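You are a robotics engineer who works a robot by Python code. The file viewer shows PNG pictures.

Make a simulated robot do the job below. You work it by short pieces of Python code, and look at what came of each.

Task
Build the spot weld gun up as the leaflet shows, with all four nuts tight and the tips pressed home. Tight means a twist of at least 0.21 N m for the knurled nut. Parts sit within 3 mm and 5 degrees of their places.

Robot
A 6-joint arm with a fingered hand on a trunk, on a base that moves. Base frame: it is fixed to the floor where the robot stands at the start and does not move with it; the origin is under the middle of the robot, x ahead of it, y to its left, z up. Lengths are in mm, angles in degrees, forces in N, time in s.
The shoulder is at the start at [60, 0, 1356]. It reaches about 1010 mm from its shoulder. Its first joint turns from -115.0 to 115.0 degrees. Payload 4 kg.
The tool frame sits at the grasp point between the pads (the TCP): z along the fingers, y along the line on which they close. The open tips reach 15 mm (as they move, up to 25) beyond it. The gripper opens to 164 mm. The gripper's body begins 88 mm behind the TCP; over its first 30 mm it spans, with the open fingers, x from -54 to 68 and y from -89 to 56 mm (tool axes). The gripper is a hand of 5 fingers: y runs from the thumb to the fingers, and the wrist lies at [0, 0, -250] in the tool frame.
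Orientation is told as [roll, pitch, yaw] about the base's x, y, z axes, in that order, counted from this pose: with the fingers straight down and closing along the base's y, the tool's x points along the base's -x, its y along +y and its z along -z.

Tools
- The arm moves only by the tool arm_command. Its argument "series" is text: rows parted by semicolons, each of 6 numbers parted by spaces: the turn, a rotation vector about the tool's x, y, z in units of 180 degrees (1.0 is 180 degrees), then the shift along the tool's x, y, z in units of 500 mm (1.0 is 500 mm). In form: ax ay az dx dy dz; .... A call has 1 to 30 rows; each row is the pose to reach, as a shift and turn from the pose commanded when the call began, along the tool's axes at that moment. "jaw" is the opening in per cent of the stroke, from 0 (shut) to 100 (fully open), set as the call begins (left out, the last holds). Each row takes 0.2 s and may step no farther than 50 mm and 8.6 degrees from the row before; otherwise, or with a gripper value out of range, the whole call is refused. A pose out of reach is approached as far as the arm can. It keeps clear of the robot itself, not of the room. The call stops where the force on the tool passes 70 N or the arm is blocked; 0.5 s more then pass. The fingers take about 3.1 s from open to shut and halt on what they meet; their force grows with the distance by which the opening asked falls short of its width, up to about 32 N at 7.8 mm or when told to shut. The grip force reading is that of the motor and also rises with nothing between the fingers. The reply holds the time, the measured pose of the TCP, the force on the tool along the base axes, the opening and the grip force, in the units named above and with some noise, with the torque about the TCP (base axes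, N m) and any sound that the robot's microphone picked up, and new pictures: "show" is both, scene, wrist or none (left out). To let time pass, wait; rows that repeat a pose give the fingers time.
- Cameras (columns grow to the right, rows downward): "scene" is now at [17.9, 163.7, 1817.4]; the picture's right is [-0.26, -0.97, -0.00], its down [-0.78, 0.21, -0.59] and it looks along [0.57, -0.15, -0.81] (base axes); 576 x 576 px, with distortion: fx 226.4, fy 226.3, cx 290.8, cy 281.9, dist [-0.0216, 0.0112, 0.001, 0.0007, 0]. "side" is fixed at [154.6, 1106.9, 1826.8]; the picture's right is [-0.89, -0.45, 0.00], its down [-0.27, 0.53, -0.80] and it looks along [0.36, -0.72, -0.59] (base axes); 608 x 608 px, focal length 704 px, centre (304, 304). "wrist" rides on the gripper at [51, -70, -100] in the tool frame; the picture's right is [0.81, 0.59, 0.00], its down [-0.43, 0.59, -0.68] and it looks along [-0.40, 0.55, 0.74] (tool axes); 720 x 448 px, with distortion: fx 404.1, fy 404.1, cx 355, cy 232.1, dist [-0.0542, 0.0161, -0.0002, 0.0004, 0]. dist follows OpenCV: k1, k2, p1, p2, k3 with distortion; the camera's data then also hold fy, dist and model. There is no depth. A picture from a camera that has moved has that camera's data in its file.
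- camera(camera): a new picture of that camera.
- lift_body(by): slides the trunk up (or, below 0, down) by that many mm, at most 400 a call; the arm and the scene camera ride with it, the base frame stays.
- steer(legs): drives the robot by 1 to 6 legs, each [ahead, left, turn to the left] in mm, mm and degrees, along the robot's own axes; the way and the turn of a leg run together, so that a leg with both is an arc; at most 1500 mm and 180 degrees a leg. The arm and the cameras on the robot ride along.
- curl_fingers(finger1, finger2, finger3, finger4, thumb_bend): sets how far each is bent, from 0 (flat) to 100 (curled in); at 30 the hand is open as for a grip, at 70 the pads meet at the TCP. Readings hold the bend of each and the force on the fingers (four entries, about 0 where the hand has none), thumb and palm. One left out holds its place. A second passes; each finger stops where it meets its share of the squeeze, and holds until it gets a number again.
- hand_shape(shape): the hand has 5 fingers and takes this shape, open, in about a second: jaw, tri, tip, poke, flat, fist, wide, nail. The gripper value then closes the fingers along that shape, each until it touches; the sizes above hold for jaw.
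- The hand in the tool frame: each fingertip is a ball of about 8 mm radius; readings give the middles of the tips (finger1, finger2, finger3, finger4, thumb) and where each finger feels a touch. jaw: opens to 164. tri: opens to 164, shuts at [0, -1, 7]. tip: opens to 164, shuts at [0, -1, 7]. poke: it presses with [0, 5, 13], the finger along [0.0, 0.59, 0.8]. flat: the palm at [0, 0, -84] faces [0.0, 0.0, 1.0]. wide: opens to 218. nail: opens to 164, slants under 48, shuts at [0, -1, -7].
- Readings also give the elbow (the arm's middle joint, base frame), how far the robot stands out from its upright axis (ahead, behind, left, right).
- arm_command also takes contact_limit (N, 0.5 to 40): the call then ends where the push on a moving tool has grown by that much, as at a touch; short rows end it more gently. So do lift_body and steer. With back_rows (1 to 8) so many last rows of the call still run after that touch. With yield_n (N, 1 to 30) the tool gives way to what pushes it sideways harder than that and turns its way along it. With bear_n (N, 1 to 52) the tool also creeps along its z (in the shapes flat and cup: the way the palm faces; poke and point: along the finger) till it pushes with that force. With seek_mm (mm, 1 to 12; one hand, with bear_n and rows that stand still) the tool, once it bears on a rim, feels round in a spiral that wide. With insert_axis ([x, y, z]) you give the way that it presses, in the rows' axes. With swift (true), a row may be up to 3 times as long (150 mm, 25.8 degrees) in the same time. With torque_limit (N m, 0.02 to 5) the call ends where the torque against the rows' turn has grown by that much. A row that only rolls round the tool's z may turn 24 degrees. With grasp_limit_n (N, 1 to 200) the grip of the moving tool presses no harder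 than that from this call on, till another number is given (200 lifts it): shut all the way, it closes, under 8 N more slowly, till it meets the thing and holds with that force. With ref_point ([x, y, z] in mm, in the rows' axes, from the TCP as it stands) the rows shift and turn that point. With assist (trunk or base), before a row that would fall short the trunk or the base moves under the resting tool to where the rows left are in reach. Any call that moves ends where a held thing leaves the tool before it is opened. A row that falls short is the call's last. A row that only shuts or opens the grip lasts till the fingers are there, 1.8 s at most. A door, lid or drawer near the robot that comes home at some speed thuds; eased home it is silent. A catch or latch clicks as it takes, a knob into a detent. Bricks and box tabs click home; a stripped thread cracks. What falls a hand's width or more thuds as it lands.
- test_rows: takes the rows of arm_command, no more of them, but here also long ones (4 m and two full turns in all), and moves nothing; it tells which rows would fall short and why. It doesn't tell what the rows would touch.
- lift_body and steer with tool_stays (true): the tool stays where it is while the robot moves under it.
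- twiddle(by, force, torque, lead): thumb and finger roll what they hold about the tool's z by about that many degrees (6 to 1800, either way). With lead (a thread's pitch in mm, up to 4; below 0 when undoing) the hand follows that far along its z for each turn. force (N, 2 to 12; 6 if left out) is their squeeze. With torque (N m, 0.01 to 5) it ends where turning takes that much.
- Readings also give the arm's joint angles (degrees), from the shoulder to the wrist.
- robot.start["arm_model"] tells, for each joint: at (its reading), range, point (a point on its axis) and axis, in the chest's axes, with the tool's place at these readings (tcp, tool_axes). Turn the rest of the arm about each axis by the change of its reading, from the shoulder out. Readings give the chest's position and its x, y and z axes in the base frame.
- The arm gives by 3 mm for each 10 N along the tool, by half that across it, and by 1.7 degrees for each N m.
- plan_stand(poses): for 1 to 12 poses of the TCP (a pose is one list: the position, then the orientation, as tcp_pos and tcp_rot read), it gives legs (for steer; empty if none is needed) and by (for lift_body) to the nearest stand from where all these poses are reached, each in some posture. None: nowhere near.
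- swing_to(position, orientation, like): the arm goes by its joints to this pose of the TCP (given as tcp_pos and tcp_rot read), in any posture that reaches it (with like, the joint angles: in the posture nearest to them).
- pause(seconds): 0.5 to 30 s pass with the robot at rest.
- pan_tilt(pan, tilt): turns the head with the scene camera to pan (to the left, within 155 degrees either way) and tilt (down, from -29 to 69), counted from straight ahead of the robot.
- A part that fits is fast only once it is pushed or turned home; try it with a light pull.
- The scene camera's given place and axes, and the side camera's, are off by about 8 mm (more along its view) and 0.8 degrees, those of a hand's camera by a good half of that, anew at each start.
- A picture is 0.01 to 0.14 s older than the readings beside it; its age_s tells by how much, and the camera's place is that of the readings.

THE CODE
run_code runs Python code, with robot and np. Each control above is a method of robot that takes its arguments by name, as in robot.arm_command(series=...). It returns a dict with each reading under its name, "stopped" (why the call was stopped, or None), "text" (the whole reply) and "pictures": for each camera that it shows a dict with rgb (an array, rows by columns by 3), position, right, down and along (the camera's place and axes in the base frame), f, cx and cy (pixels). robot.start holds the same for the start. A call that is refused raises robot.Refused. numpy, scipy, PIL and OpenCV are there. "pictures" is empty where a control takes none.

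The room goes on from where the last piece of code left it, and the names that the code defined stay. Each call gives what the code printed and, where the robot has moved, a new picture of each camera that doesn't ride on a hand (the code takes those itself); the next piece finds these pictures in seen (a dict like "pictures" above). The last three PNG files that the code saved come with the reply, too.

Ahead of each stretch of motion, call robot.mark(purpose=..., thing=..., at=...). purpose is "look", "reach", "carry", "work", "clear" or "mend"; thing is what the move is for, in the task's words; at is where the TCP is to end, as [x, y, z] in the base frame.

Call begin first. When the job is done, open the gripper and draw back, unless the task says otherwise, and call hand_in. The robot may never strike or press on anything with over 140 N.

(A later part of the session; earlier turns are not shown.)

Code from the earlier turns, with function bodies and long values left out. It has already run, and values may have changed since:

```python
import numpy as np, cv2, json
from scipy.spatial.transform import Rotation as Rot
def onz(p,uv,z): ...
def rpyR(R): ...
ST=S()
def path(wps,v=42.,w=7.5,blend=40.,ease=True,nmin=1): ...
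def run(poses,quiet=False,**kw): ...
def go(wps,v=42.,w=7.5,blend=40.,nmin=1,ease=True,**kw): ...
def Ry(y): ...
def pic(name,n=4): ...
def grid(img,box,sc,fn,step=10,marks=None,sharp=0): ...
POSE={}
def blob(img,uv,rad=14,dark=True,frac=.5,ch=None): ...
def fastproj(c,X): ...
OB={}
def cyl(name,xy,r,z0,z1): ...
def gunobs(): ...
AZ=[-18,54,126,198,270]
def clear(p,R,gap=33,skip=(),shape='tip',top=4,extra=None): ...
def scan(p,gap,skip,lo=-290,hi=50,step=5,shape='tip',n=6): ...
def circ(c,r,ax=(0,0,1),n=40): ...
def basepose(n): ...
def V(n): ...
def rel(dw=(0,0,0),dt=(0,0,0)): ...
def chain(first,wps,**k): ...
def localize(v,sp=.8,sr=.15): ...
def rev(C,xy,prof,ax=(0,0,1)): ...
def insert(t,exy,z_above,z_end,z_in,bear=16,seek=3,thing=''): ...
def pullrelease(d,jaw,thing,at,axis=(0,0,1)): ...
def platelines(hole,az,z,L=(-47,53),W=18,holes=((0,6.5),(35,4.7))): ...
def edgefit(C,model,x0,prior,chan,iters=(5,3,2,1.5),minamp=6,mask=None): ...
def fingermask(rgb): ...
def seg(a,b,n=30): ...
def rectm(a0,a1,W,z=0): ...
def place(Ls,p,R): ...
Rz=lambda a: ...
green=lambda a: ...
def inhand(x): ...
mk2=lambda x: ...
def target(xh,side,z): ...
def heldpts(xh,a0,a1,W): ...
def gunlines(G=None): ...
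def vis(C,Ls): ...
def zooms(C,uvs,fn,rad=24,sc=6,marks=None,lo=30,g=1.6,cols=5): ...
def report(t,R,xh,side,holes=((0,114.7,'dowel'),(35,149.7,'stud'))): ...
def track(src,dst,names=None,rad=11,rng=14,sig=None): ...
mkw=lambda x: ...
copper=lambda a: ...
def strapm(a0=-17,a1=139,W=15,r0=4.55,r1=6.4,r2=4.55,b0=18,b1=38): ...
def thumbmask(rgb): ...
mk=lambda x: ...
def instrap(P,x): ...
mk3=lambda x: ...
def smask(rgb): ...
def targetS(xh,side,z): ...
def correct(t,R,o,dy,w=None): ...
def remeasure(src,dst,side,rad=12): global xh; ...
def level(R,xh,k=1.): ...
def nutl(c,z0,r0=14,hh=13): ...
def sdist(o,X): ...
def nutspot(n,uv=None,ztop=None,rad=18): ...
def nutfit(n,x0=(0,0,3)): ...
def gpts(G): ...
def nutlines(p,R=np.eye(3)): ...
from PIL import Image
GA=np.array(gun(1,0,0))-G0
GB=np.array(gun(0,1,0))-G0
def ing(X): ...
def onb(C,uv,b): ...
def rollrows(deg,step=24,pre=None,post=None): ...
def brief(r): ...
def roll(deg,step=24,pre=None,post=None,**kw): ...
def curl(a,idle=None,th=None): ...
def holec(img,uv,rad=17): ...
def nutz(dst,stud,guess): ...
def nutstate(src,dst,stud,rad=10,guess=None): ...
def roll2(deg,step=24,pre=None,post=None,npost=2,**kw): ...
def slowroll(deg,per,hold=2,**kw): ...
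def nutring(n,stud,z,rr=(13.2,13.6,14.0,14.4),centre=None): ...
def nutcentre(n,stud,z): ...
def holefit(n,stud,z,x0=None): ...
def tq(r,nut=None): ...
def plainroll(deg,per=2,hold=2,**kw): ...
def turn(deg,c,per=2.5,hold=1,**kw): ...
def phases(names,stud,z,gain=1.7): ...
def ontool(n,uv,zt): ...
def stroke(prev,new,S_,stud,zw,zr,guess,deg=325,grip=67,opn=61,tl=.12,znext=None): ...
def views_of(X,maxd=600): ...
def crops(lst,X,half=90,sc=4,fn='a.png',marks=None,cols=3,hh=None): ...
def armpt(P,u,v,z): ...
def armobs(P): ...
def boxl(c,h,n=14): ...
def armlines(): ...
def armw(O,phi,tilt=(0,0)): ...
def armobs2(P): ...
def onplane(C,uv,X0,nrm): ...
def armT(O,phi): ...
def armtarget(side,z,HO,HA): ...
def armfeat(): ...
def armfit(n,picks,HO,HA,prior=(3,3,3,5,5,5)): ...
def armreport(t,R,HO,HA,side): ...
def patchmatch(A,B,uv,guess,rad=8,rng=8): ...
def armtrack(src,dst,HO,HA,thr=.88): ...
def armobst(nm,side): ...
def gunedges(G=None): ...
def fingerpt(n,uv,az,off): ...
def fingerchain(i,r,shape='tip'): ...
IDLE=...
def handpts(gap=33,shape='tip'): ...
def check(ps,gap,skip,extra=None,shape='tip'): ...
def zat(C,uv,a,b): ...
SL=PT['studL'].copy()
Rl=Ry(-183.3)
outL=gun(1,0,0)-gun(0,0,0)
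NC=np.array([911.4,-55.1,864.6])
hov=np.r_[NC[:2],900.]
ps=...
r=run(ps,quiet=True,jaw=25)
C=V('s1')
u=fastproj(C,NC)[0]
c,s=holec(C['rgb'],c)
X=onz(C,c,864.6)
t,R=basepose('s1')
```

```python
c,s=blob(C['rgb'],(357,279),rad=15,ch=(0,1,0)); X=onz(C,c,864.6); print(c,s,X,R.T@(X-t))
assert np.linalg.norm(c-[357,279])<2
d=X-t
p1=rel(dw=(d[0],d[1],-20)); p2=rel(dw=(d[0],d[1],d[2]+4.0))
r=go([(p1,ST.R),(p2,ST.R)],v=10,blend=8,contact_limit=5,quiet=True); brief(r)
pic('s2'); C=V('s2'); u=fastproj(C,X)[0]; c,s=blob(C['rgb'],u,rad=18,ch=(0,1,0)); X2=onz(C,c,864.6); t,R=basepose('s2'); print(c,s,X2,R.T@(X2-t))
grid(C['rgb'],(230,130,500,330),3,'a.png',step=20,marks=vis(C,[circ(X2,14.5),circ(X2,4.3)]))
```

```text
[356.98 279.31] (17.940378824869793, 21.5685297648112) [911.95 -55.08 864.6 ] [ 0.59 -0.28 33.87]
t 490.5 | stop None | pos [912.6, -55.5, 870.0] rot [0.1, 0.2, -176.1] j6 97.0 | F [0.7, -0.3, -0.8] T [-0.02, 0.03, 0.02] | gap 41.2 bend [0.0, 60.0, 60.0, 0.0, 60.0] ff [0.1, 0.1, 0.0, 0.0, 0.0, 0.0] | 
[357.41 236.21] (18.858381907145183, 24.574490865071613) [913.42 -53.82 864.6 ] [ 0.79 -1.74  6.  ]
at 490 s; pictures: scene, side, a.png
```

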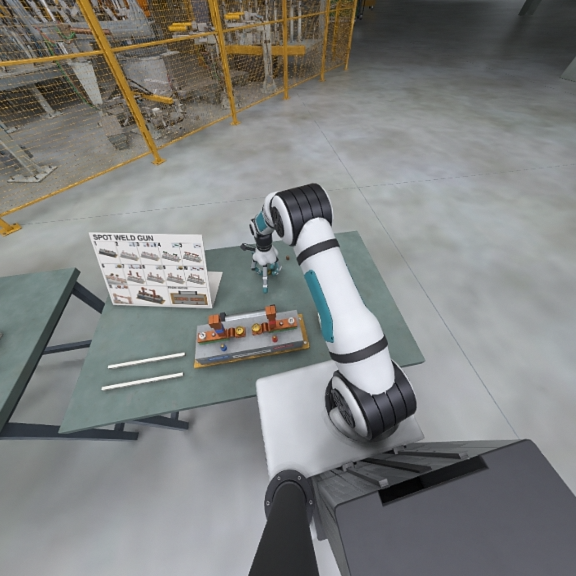

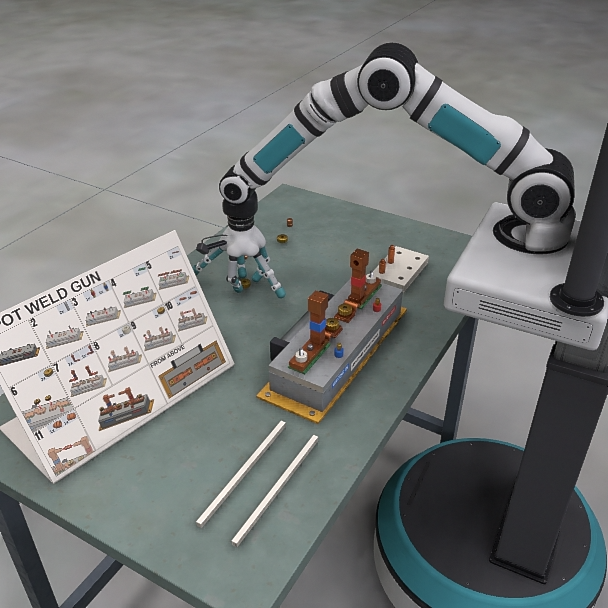

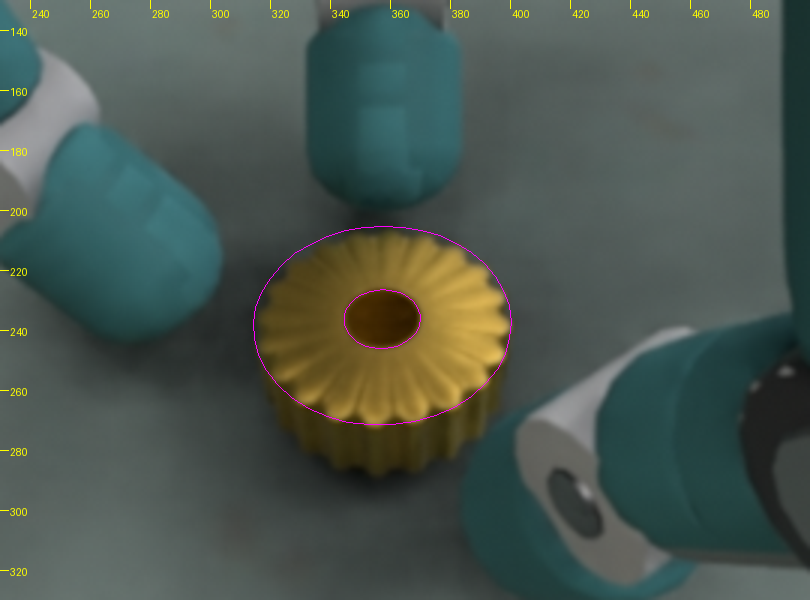

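```python
p=rel(dt=(.5,-1.0,1.5))
r=run([(p,ST.R)]*4,jaw=0,grasp_limit_n=12,quiet=True); brief(r); print(r['gripper_force'],r['fingertips'])
pic('s3'); C=V('s3'); c,s=blob(C['rgb'],(356,229),rad=18,ch=(0,1,0)); X3=onz(C,c,864.6); t,R=basepose('s3'); print(c,s,X3,R.T@(X3-t))
grid(C['rgb'],(230,130,500,330),3,'a.png',step=20,marks=vis(C,[circ(X3,14.5),circ(X3,4.3)]))
```

```text
t 491.7 | stop None | pos [912.7, -54.7, 869.1] rot [0.1, 0.3, -176.1] j6 97.0 | F [-0.16, -0.33, 0.2] T [0.0, 0.02, -0.01] | gap 22.5 bend [0.0, 65.0, 64.0, 0.0, 64.0] ff [0.0, 1.1, 1.9, 0.0, 2.4, 0.1] | 
6.9 [[113.3, -36.4, -11.3], [10.9, 14.9, 6.5], [-10.5, 16.0, 7.0], [-113.7, -36.2, -10.7], [0.1, -22.4, 8.2]]
[360.7 233.1] (18.534432729085285, 24.78259531656901) [912.37 -52.71 864.6 ] [-0.3  -2.16  4.75]
at 492 s; pictures: scene, side, a.png
```

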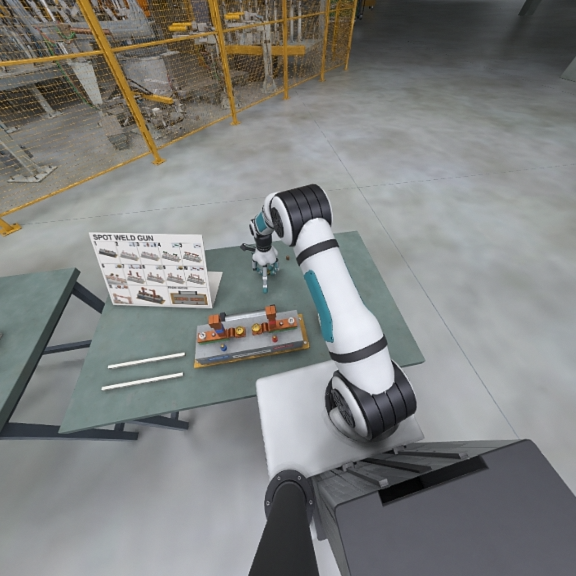

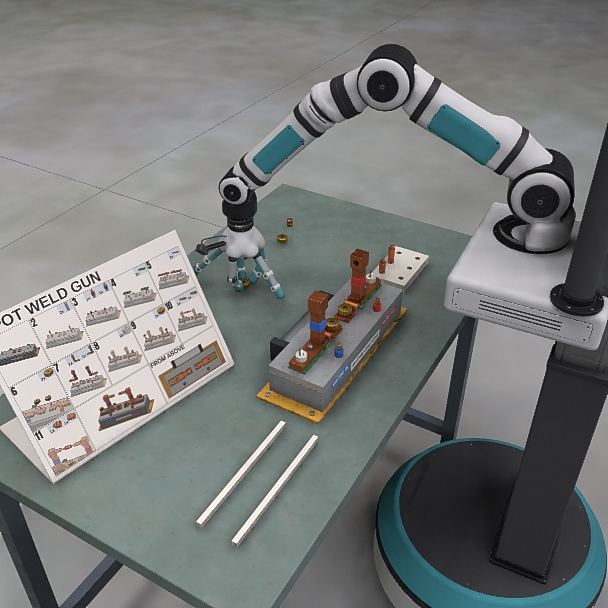

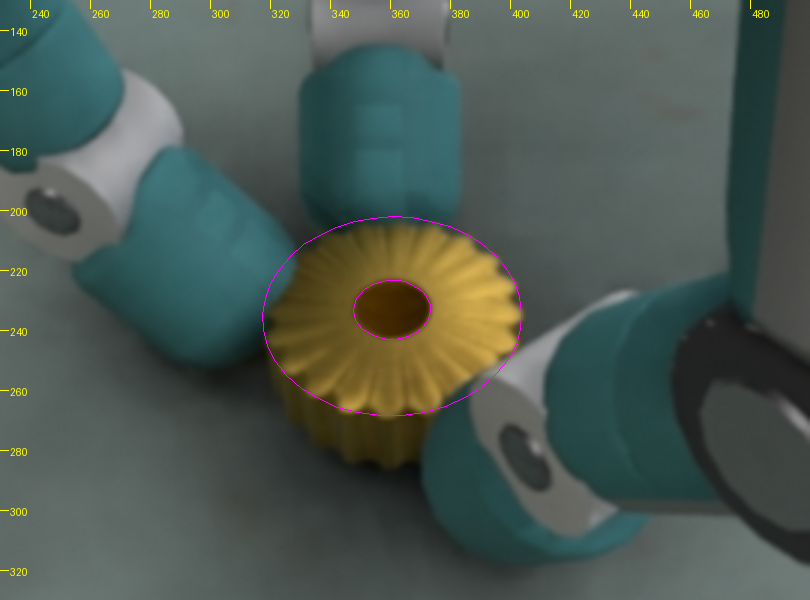

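```python
Rs=Ry(-177.8); off=np.array([-.3,-1.5,0])
pre=np.r_[SL[:2],990.]-Rs@off
lift=[(ST.p,ST.R)]*2+path([(rel(dw=(0,0,12)),ST.R)],v=6,ease=False)
ps=chain(lift,[(rel(dw=(-20,10,90)),ST.R),([740,80,1105],Ry(-180)),(np.r_[SL[:2],1098]+outL*28,Ry(-182)),(np.r_[SL[:2],1008]+outL*20,Ry(-182))],blend=50,v=40)
ps=chain(ps,[(pre+[0,0,5]+outL*4,Ry(-179)),(pre,Rs)],v=9,blend=8,ease=False)
held=np.array([[0,-1.5,12,15.]])
c,ok=check(ps[5:],24,('table','nutC','studL'),extra=held); assert c>1.5 and ok
OB.pop('nutC')
robot.mark(purpose='carry',thing='third knurled nut',at=[623,208.8,979])
r=run(ps,quiet=True); brief(r); print(r['gripper_force'],r['fingertips'])
pic('s4'); track('r4','s4'); t,R=localize('s4'); C=V('s4')
c,s=blob(C['rgb'],(359,232),rad=18,ch=(0,1,0)); H=ontool('s4',c,4.75); Hw=t+R@H; print(c,s,H,Hw-SL)
grid(C['rgb'],(180,0,540,400),2.5,'a.png',step=20,marks=vis(C,[circ(Hw,14.5),circ(Hw,4.3),circ(Hw-[0,0,10],14.5),circ(np.r_[SL[:2],952.5],11.2),circ(np.r_[SL[:2],942.5],11.2)]))
```

```text
19 rows [(1.8, 'aLhead', 'f3', 18), (6.3, 'aLpost', 'f3', 18), (10.5, 'bushL', 'held', 18), (22.5, 'aLfoot', 'held', 18), (58.3, 'leaflet', 'f1', 6)] | ik True min [-52.  16.   0.  87.   0.  43.  98.] max [-12.  45.   0. 111.   0.  58. 144.]
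t 497.1 | stop None | pos [623.5, 205.2, 991.1] rot [-0.1, 0.0, -177.6] j6 137.1 | F [0.1, -0.1, -0.4] T [-0.03, 0.0, -0.01] | gap 22.2 bend [27.0, 66.0, 65.0, 27.0, 64.0] ff [0.1, 2.9, 6.7, 0.0, 9.2, 0.0] | 
8.3 [[89.4, -29.3, 4.9], [9.7, 13.7, 5.9], [-10.6, 14.5, 7.0], [-89.7, -29.4, 4.5], [-0.1, -20.4, 6.1]]
s4 corr [ 0.21 -0.92  0.11 -0.06 -0.02 -0.01] res {'boltFL': [-0.1, -0.2], 'plFL': [0.6, 1.1]}
  pose [623.24 204.85 991.05] [  -0.06   -0.01 -177.59]
[362.06 231.12] (17.393084208170574, 24.633799235026043) [-1.19 -1.73  4.75] [-1.   -2.23 19.31]
at 497 s; pictures: scene, side, a.png
```

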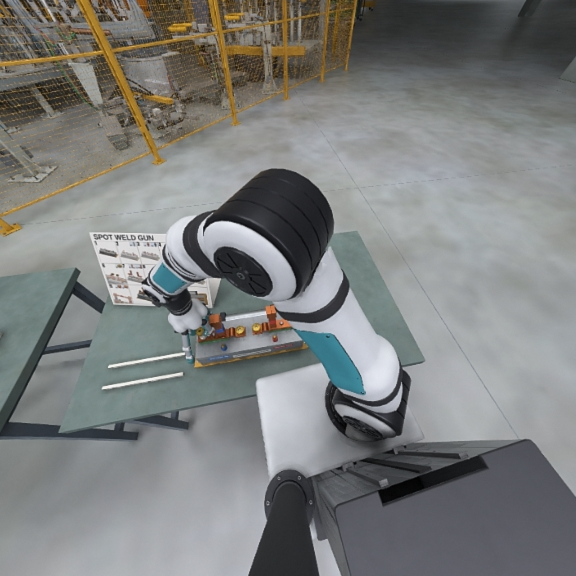

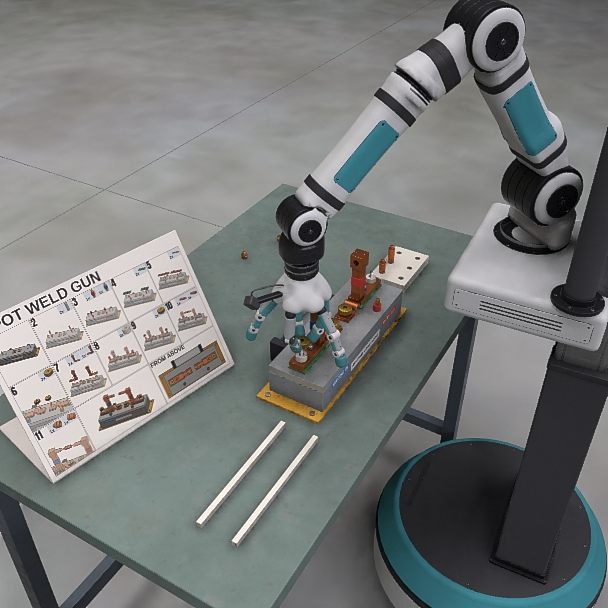

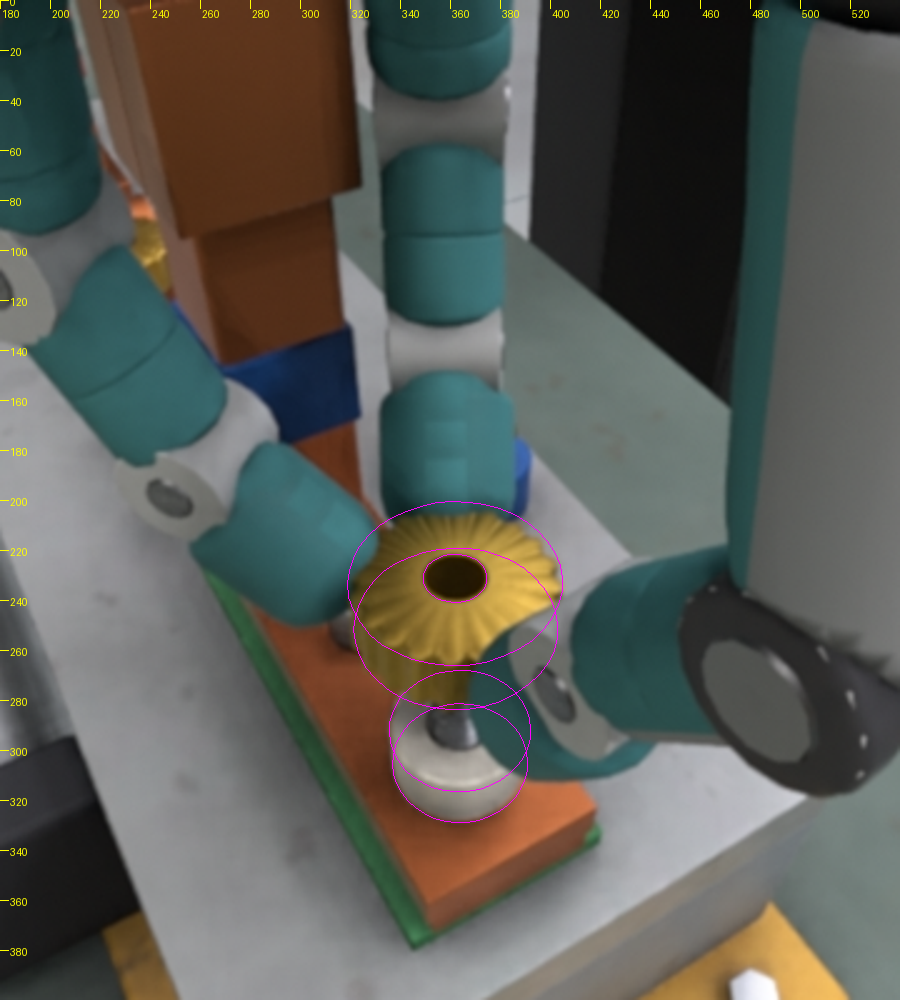

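```python
p1=rel(dw=(.6,1.7,-3)); p2=rel(dw=(.7,1.9,-14))
ps=chain(path([(p1,ST.R)],v=2,ease=False),[(p2,ST.R)],v=1.2,ease=False)
r=run(ps,contact_limit=2.5,quiet=True); brief(r)
pic('s5'); track('s4','s5'); t,R=localize('s5'); C=V('s5')
c,s=blob(C['rgb'],(361,230),rad=18,ch=(0,1,0)); print(c,s)
zs=np.arange(968,985,.05); U=fastproj(C,np.array([[SL[0],SL[1],z] for z in zs])); i=np.linalg.norm(U-c,axis=1).argmin(); print('top',zs[i]-923,c-U[i],R.T@(np.r_[SL[:2],zs[i]]-t))
Hw=np.r_[SL[:2],zs[i]]
grid(C['rgb'],(180,0,540,400),2.5,'a.png',step=20,marks=vis(C,[circ(Hw,14.5),circ(np.r_[SL[:2],942.5],11.2)]))
```

```text
t 499.9 | stop stopped in row 11: the force on the tool changed by as much as was asked; the commanded pose now lies on the row's line, as far along as the tool got | pos [624.1, 207.1, 978.8] rot [0.0, -0.1, -177.6] j6 137.1 | F [-2.3, -0.3, -1.7] T [-0.03, 0.03, 0.02] | gap 22.6 bend [27.0, 65.0, 65.0, 27.0, 64.0] ff [0.0, 2.2, 6.7, 0.0, 8.1, 0.1] | 
s5 corr [ 0.53 -0.74 -0.02 -0.05 -0.04 -0.02] res {'boltFL': [-0.1, -0.1], 'plFL': [0.6, 1.1]}
  pose [624.71 206.67 978.32] [   0.04   -0.07 -177.59]
[361.87 231.54] (17.706815083821613, 24.87121836344401)
top 50.44999999999504 [-2.02 -0.03] [-1.63 -2.17  4.87]
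at 500 s; pictures: scene, side, a.png
```

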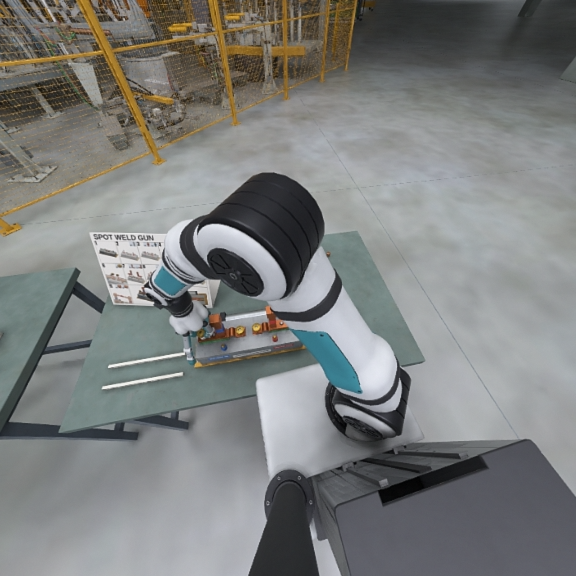

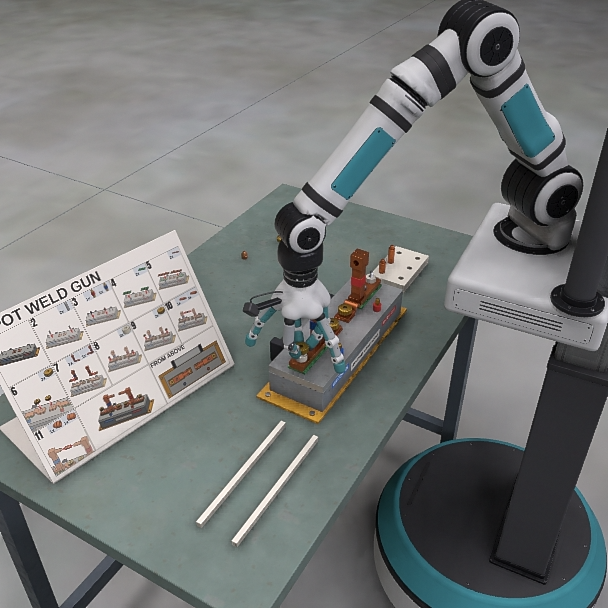

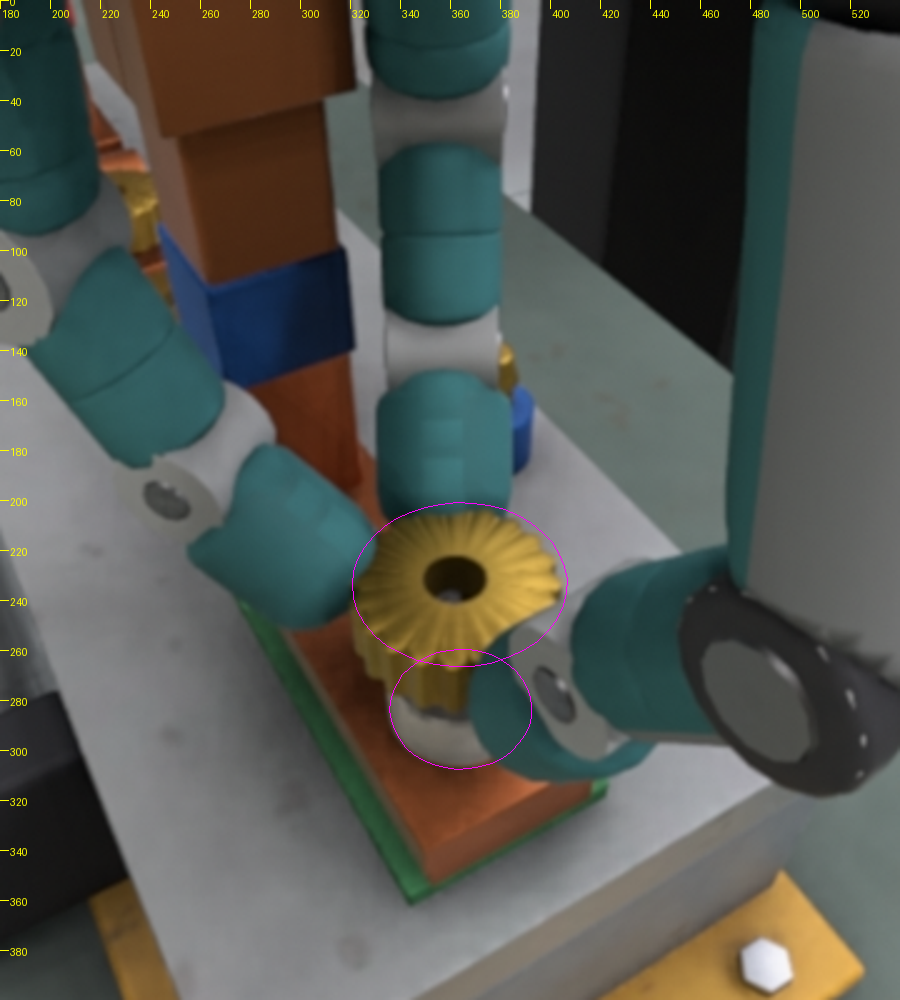

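```python
S_=np.r_[SL[:2],973.]
robot.mark(purpose='work',thing='third knurled nut',at=[623,207,978])
c0=np.array([-1.2,-1.9,0]); p0=rel(dw=(-.7,.2,0)); ps=[(p0,ST.R)]*2
for a in np.linspace(0,13,8)[1:]:
    Q=Rot.from_rotvec([0,0,np.radians(a)]).as_matrix(); ps.append((p0+ST.R@(c0-Q@c0),ST.R@Q))
r=run(ps+[ps[-1]]*2,bear_n=2.5,quiet=True); brief(r); print(r['text'][:600])
pic('s6'); track('s5','s6'); t,R=localize('s6'); C=V('s6')
def nuttop(n,S,guess=(361,230)):
    C=V(n); t,R=POSE.get(n) or basepose(n)
    c,s=blob(C['rgb'],guess,rad=18,ch=(0,1,0))
    zs=np.arange(960,985,.05); U=fastproj(C,np.array([[S[0],S[1],z] for z in zs])); i=np.linalg.norm(U-c,axis=1).argmin(); print(n,'hole',c,np.round(s,1),'top',round(zs[i]-923,2),c-U[i],'tool',R.T@(np.r_[S[:2],zs[i]]-t)); return zs[i]
z=nuttop('s6',SL)
grid(C['rgb'],(180,0,540,400),2.5,'a.png',step=20,marks=vis(C,[circ(np.r_[SL[:2],z],14.5),circ(np.r_[SL[:2],942.5],11.2)]))
```

```text
t 502.2 | stop None | pos [623.3, 207.1, 977.0] rot [0.1, 0.2, 169.2] j6 151.1 | F [1.28, -1.35, 2.67] T [-0.02, 0.0, 0.0] | gap 22.8 bend [27.0, 66.0, 65.0, 27.0, 63.0] ff [0.0, 4.9, 9.4, 0.0, 11.8, 0.1] | 
t: 502.2
tcp_pos: [623.3, 207.1, 977.0]
tcp_rot: [0.1, 0.2, 169.2]
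ft_force: [1.6, -0.8, 2.1]
mean force: [1.28, -1.35, 2.67]
torque: [-0.02, 0.0, 0.0]
finger_gap: 22.8
gripper_force: 11.5
shape: tip
bend: [27.0, 66.0, 65.0, 27.0, 63.0]
finger forces: [0.0, 4.9, 9.4, 0.0, 11.8, 0.1]
fingertips: [[89.4, -29.3, 4.9], [10.0, 12.8, 6.4], [-10.6, 14.5, 7.0], [-89.7, -29.4, 4.5], [-0.1, -20.4, 6.1]]
touch: [-, [7.0, 8.8, 5.4], [-9.1, 11.0, 7.7], -, [-1.3, -15.4, 6.0]]
joint angles: [-49.7, 26.7, 0.0, 111.2, -0.3, 41.9, 151.1]
elbow: [426.6, -24.9, 1503.9]
joints allow a turn about the tool's z of: [
s6 corr [ 0.44 -0.72 -0.08 -0.04 -0.02  0.03] res {'boltFL': [-0.1, 0.2], 'plFL': [0.4, -1.6]}
  pose [624.06 206.9  977.09] [  0.12   0.26 169.26]
s6 hole [360.28 229.6 ] [18.3 24.6] top 49.9 [-2.2   0.06] tool [-1.43 -1.64  4.18]
at 502 s; pictures: scene, side, a.png
```

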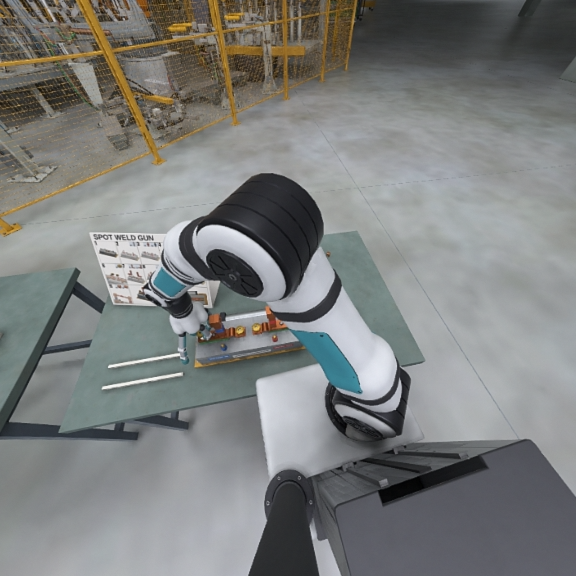

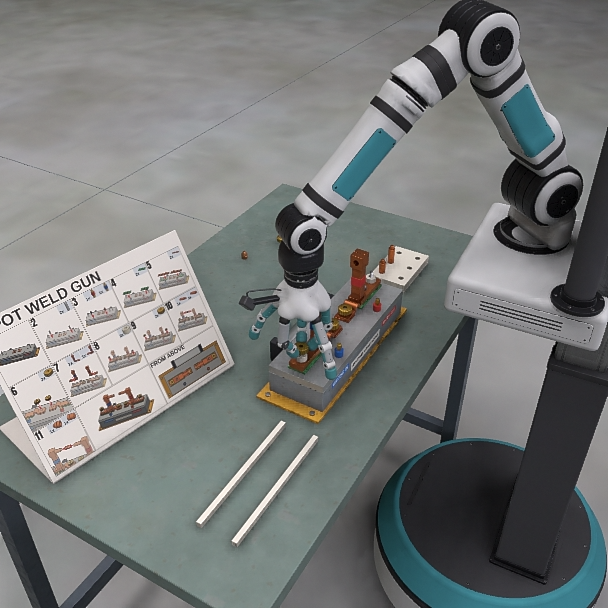

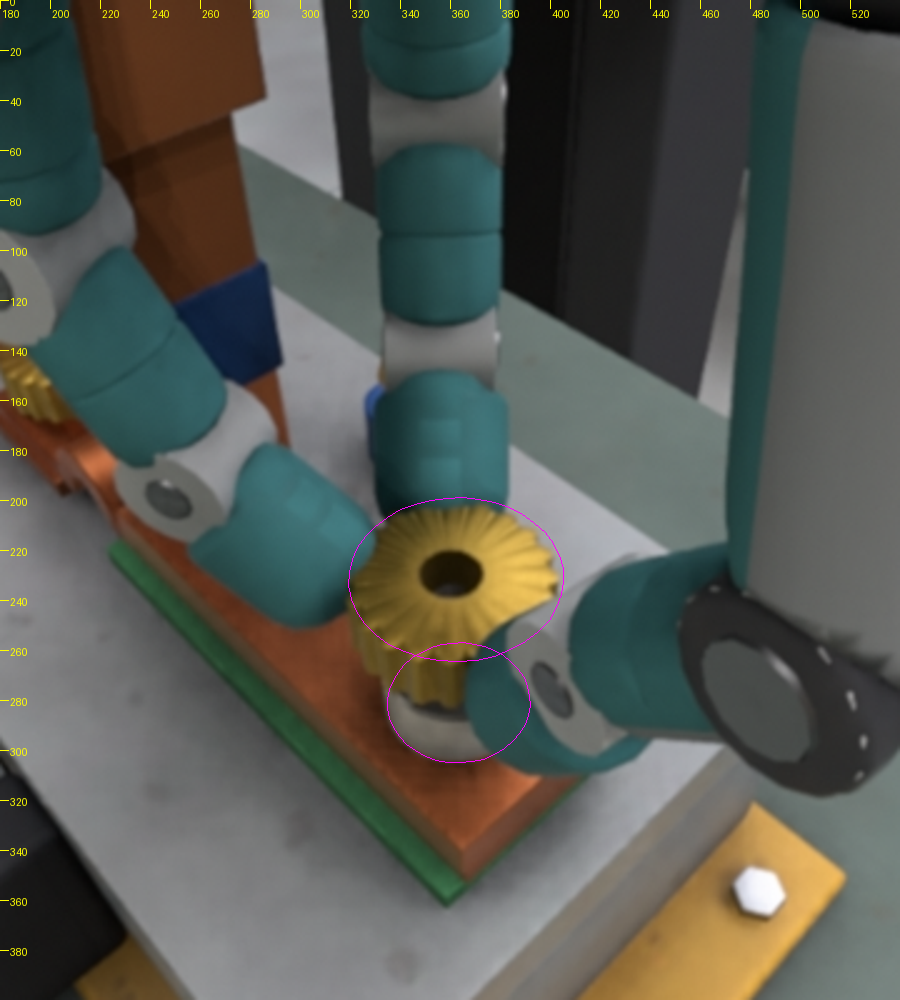

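```python
r=run([(rel(dw=(.3,0,2.6)),ST.R)]*3,quiet=True); brief(r)
pic('s7'); track('s6','s7'); t,R=localize('s7'); z=nuttop('s7',SL)
```

```text
t 503.3 | stop None | pos [623.7, 207.4, 977.8] rot [0.0, 0.1, 169.3] j6 150.9 | F [-0.26, -1.07, -2.93] T [-0.03, 0.04, 0.04] | gap 22.7 bend [27.0, 66.0, 65.0, 27.0, 64.0] ff [0.0, 3.7, 9.1, 0.1, 10.6, 0.0] | 
s7 corr [ 0.4  -0.45 -0.08 -0.03 -0.01  0.02] res {'boltFL': [-0.1, 0.2], 'plFL': [0.4, -1.4]}
  pose [624.25 206.54 977.62] [  0.08   0.2  169.3 ]
s7 hole [361.55 231.04] [17.9 24.5] top 49.8 [-2.09  0.07] tool [-1.68 -1.95  4.81]
at 503 s; pictures: scene, side
```

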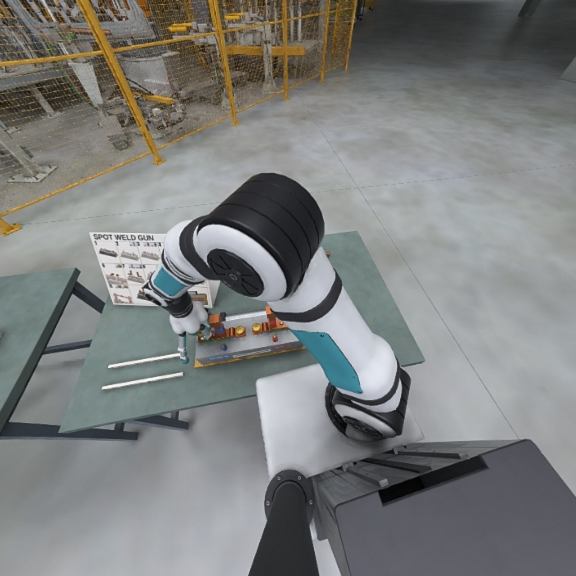

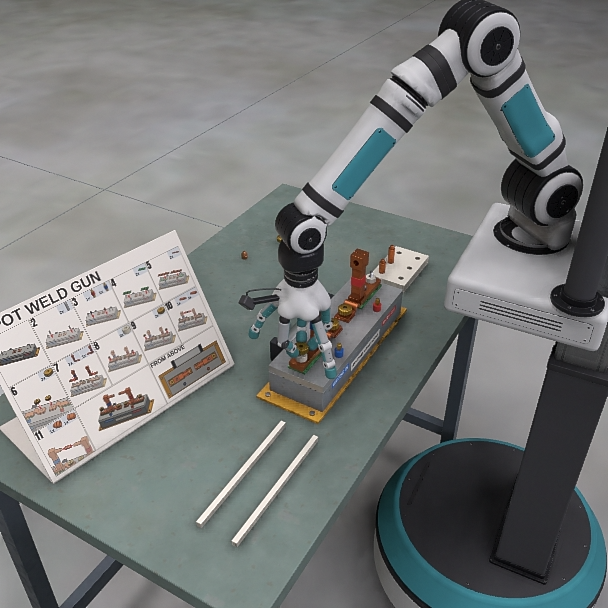

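```python
_hp0=handpts
def handpts(gap=33,shape='tip'):
    if shape!='thumb': return _hp0(gap,shape)
    H,nm=_hp0(gap,'tip'); keep=[i for i,n in enumerate(nm) if n[0]!='f']; P=list(H[keep]); names=[nm[i] for i in keep]
    for i in range(4):
        e=np.array([np.cos(np.radians(AZ[i])),np.sin(np.radians(AZ[i]))]); js=IDLE[18]; rs=[11,10,10,9.3]
        for (a,b,ra,rb) in zip(js[:-1],js[1:],rs[:-1],rs[1:]):
            for t_ in np.linspace(0,1,8):
                q=np.array(a)*(1-t_)+np.array(b)*t_; P.append([*(e*q[0]),q[1],ra*(1-t_)+rb*t_]); names.append('f%d'%(i+1))
    return np.array(P,float),names
def orbit(S,R,tip,z,a0,turns,rad=9.5,n=12):
    "TCP poses that lead the thumb tip clockwise (seen from above) round the stud"
    out=[]
    for k in range(1,int(round(turns*n))+1):
        a=np.radians(a0-360*k/n); p=np.r_[S[:2]+rad*np.array([np.cos(a),np.sin(a)]),0]-R@np.r_[tip[:2],0]; p[2]=z; out.append((p,R))
    return out
for z in (988,981):
    ps=orbit(SL,Rl,np.array([0,-28.5]),z,86.7,1); print(check(ps,41,('studL','bushL'),shape='thumb'))
```

```text
12 rows [(9.8, 'aLhead', 'f3', 2), (24.7, 'aLpost', 'f2', 0), (25.5, 'aLfoot', 'th', 0), (27.2, 'dowL', 'th', 5), (29.3, 'fitBg2', 'f3', 0)] | ik True min [-49.  22.   0. 114.   0.  41. 140.] max [-47.  24.   0. 117.   0.  42. 142.]
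(9.8, True)
12 rows [(6.2, 'aLhead', 'f3', 2), (21.5, 'dowL', 'th', 5), (23.8, 'aLfoot', 'th', 0), (24.2, 'aLpost', 'f2', 0), (28.0, 'fitBg2', 'f3', 0)] | ik True min [-49.  23.   0. 114.   0.  40. 140.] max [-47.  25.   0. 117.   0.  41. 142.]
(6.2, True)
at 503 s; pictures: none, as the robot has not moved
```

```python
robot.mark(purpose='reach',thing='third knurled nut',at=[622,192,990])
r=robot.curl_fingers(finger1=8,finger2=8,finger3=8,finger4=8,thumb_bend=61); ST.r=r; brief(r); print(r['fingertips'])
pic('s8')
tipv=np.array([0,-26.,7])
hv=orbit(SL,Rl,tipv,991.5,86.7,1)[-1][0]
p1=rel(dw=outL*2); p1[2]=992
ps=path([(p1,Ry(-186)),(hv,Rl)],v=10,blend=6)
r=run(ps,quiet=True); brief(r); print(r['fingertips'])
pic('s9'); track('s7','s8'); localize('s8'); z=nuttop('s8',SL); track('r4','s9'); t,R=localize('s9'); C=V('s9')
tp=t+R@np.array(r['fingertips'][4]); print('thumb rel nut top',ing(tp)-ing(np.r_[SL[:2],z]))
grid(C['rgb'],(0,0,720,448),1.6,'a.png',step=40,marks=vis(C,[circ(np.r_[SL[:2],z],14.5),circ(np.r_[SL[:2],z],9.5)]))
Image.fromarray(V('s8')['rgb']).save('b.png')
```

```text
t 504.6 | stop None | pos [624.3, 207.6, 977.9] rot [0.1, 0.2, 169.2] j6 150.9 | F [-0.08, -0.18, -0.64] T [0.04, 0.0, -0.01] | gap 91.5 bend [13.0, 52.0, 51.0, 12.0, 61.0] ff [0.0, 0.0, 0.0, 0.0, 0.0, 0.0] | 
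[[106.7, -33.2, -4.9], [24.8, 34.1, 11.8], [-25.5, 35.4, 13.0], [-106.0, -34.6, -5.5], [0.1, -26.9, 7.4]]
t 505.9 | stop None | pos [622.7, 193.3, 990.9] rot [-0.1, -0.3, 176.6] j6 141.9 | F [0.2, -0.3, -1.4] T [0.01, -0.02, -0.01] | gap 97.1 bend [6.0, 37.0, 36.0, 8.0, 61.0] ff [0.0, 0.0, 0.1, 0.1, 0.0, 0.0] | 
[[110.7, -36.0, -10.0], [43.0, 60.9, 10.7], [-43.0, 61.2, 12.7], [-110.7, -36.2, -10.8], [0.1, -26.9, 7.4]]
s8 corr [-0.12  0.11  0.14  0.02  0.03  0.02] res {'boltFL': [-0.0, 0.1], 'plFL': [0.4, -1.2]}
  pose [624.58 206.88 978.7 ] [  0.04   0.18 169.25]
s8 hole [361.48 232.05] [17.1 24.8] top 49.8 [-2.1   0.06] tool [-1.94 -1.56  5.89]
s9 corr [ 0.43 -0.74 -0.11 -0.06 -0.03  0.  ] res {'boltFL': [-0.1, -0.0], 'plFL': [0.3, -0.0]}
  pose [623.2  192.57 990.47] [ -0.08  -0.2  176.6 ]
thumb rel nut top [10.75  1.27 10.31]
at 506 s; pictures: scene, side, a.png, b.png
```

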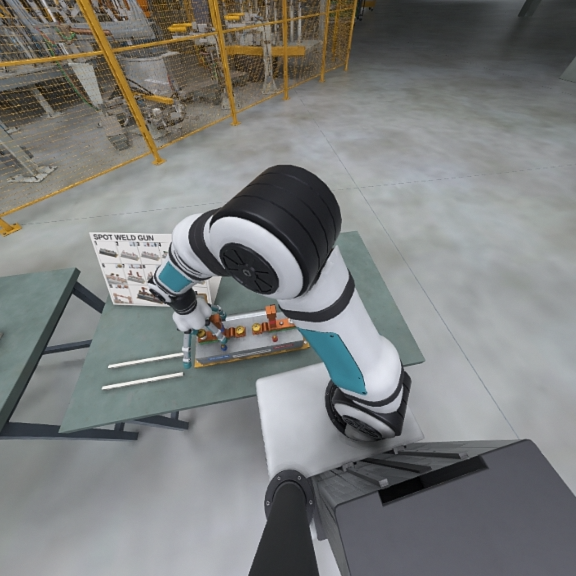

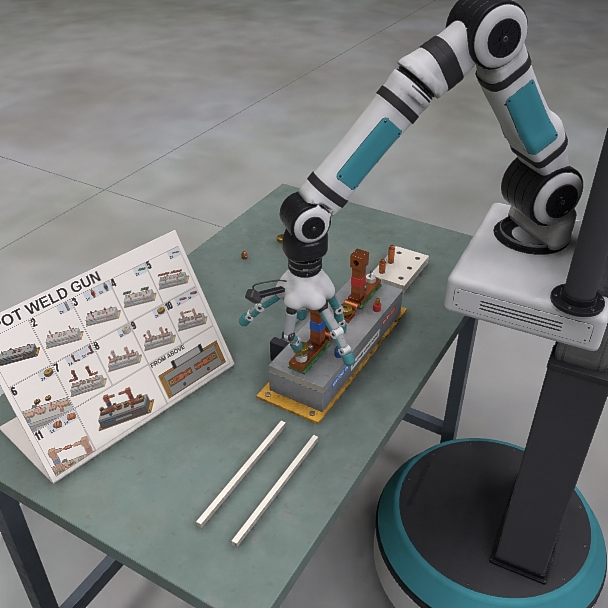

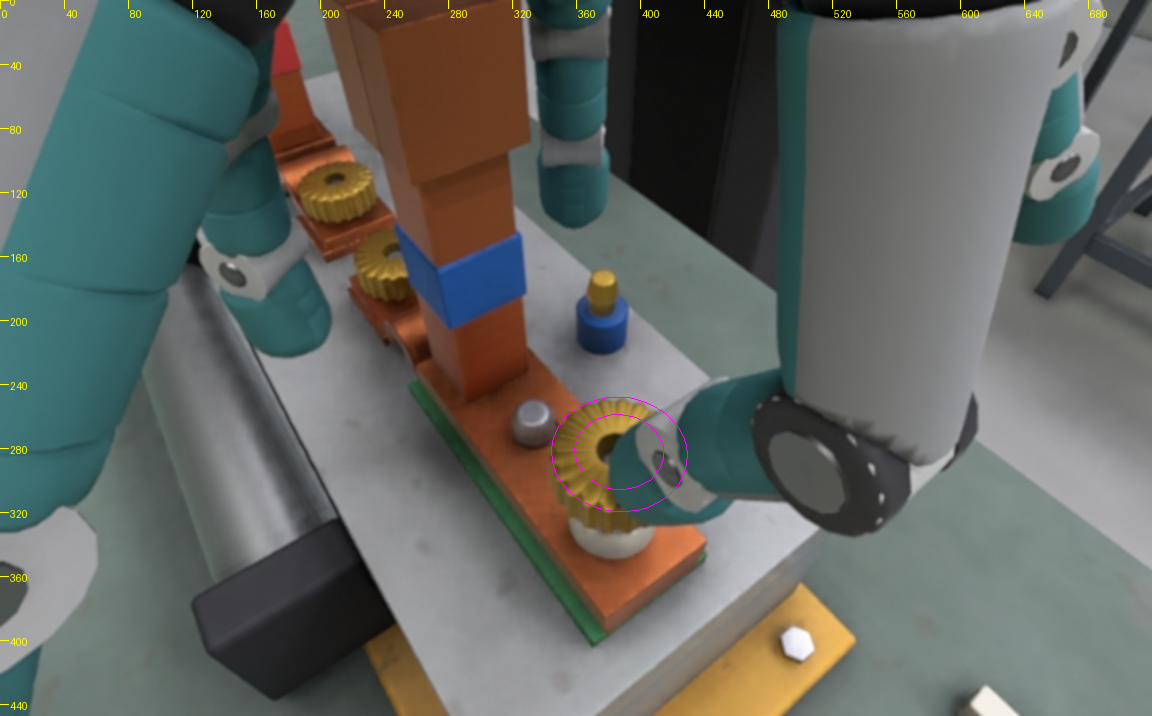

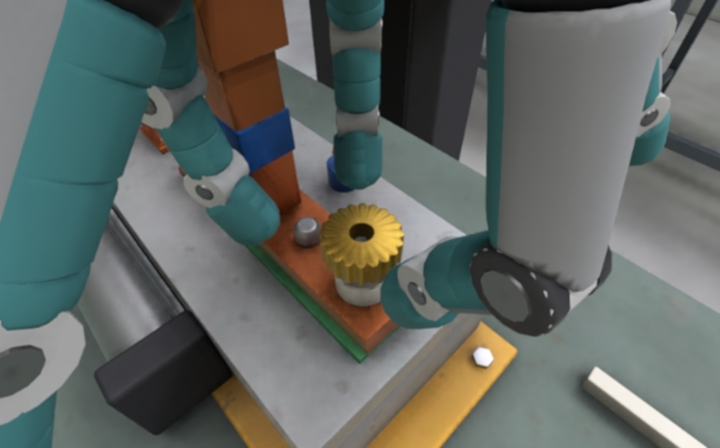

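```python
Sx=SL[:2]+[.5,-.45]
crops(['s8','s9'],np.r_[SL[:2],968],half=60,sc=6,cols=2,marks=[circ(np.r_[Sx,973],14.5),circ(np.r_[Sx,973],4.3),circ(np.r_[Sx,963],14.5)])
crops(['s8','s9'],np.r_[SL[:2],968],half=60,sc=6,cols=2,fn='b.png')
```

```text
at 506 s; pictures: a.png, b.png
```

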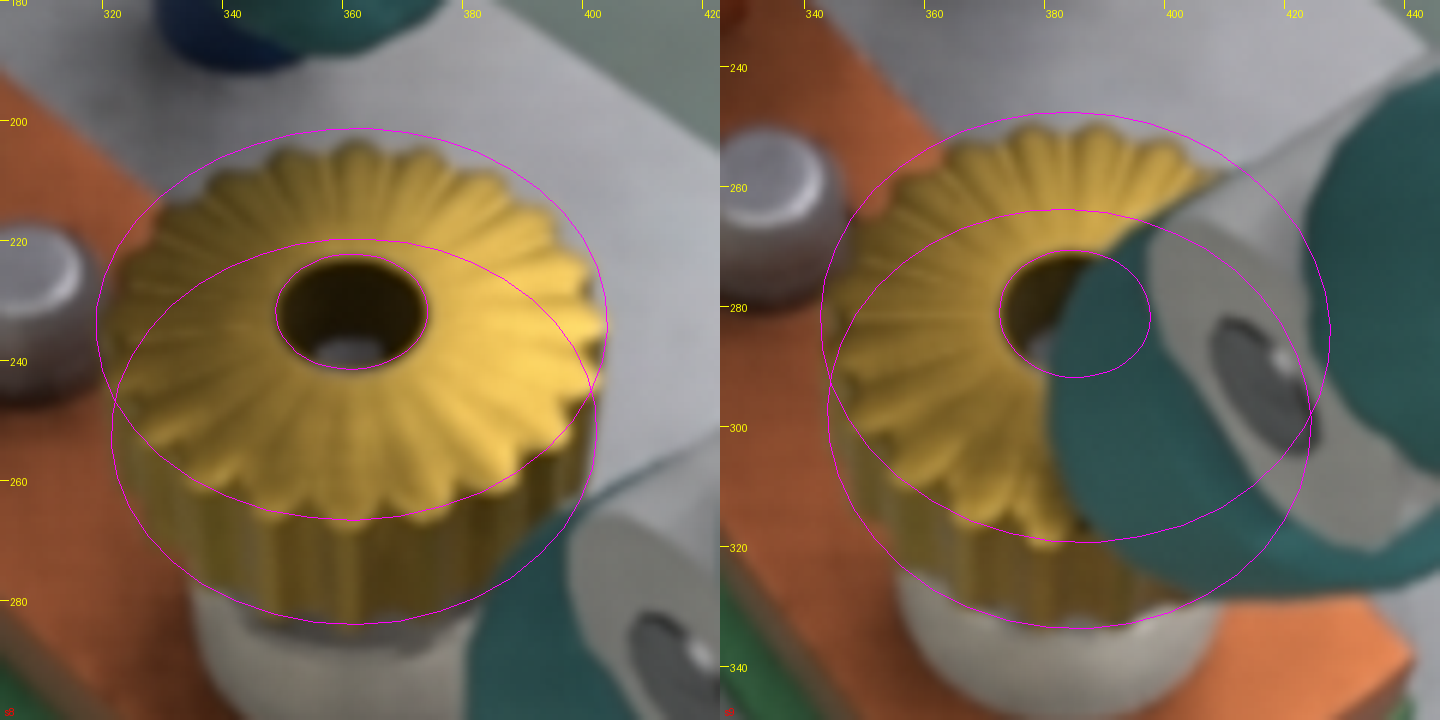

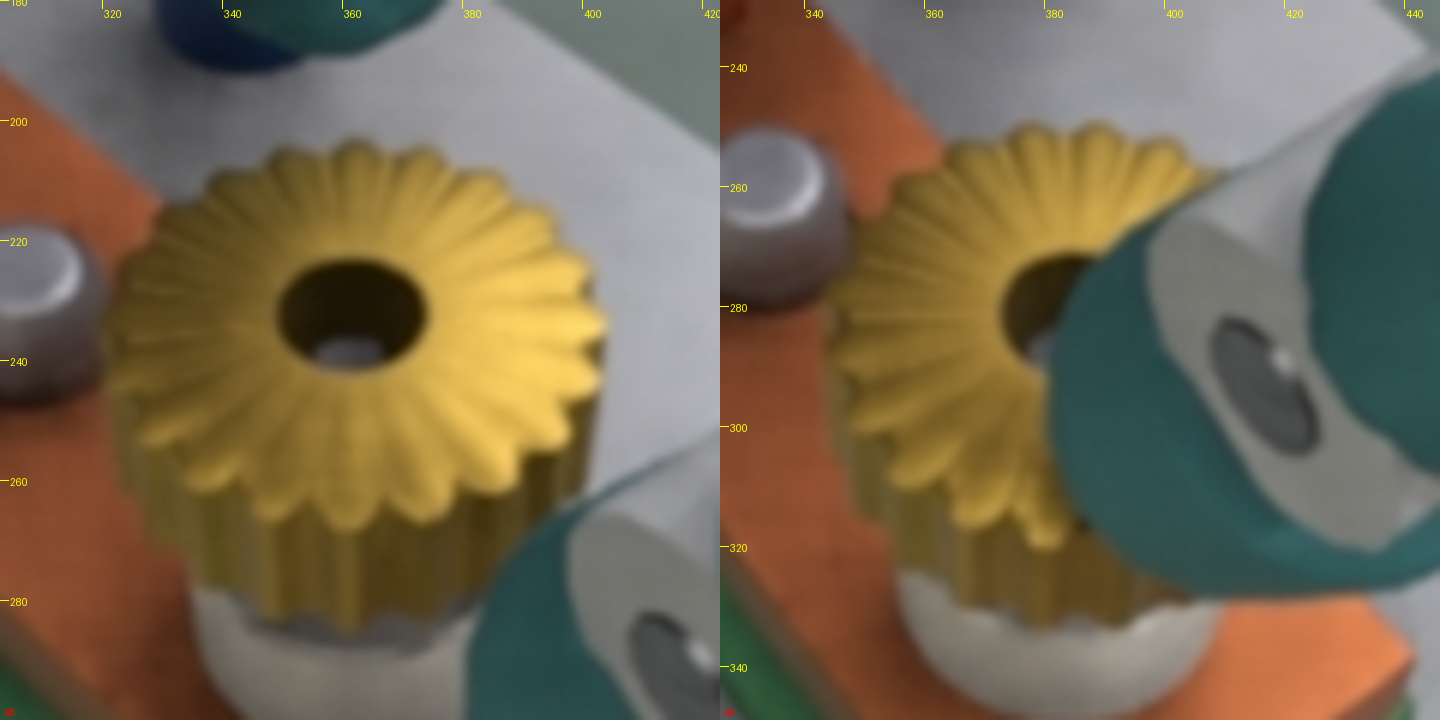

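```python
class SP: pass
SP.c=ST.p-(11.2*GA+0.8*GB); SP.a=86.7; SP.R=ST.R.copy()
def spin(turns,first=0,bear=4,rad=9.7,n=12,last=0):
    z=ST.p[2]; P=lambda a:(np.r_[SP.c[:2]+rad*np.array([np.cos(np.radians(a)),np.sin(np.radians(a))]),z],SP.R)
    ps=[P(SP.a)]*first+[P(SP.a-360*k/n) for k in range(1,int(round(turns*n))+1)]; ps+=[ps[-1]]*last
    assert len(ps)<=30
    r=run(ps,bear_n=bear,quiet=True); brief(r)
    if r['stopped'] is None: SP.a-=360*round(turns*n)/n; ST.p[:2]=ps[-1][0][:2]; ST.R=SP.R
    print('   thumb',r['fingertips'][4],r['text'].split('touch: ')[1].split('\n')[0] if 'touch: ' in r['text'] else '')
    return r
robot.mark(purpose='work',thing='third knurled nut',at=[623,192,982])
r=spin(1,first=7,last=1)
pic('s10'); track('s9','s10'); t,R=localize('s10')
tp=t+R@np.array(r['fingertips'][4]); print('thumb rel',ing(tp)-ing(np.r_[Sx,923]))
crops(['s9','s10'],np.r_[SL[:2],968],half=60,sc=6,cols=2,marks=[circ(np.r_[Sx,973],14.5),circ(np.r_[Sx,973],4.3)])
```

```text
t 510.4 | stop None | pos [620.3, 190.3, 982.0] rot [-0.3, -0.2, 176.6] j6 141.7 | F [-3.0, -1.9, 5.7] T [0.07, 0.07, 0.05] | gap 97.4 bend [6.0, 8.0, 7.0, 8.0, 62.0] ff [0.0, 0.1, 0.0, 0.1, 5.7, 0.0] | 
   thumb [-0.1, -19.5, 0.5] [-, -, -, -, [-3.9, -16.0, 9.1]]
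s10 corr [-0.09 -0.16  0.11 -0.    0.01  0.  ] res {'boltFL': [-0.1, -0.0], 'plFL': [0.4, -0.0]}
  pose [619.86 190.74 982.57] [ -0.28  -0.19 176.66]
thumb rel [ 1.75 -2.69 59.16]
at 510 s; pictures: scene, side, a.png
```

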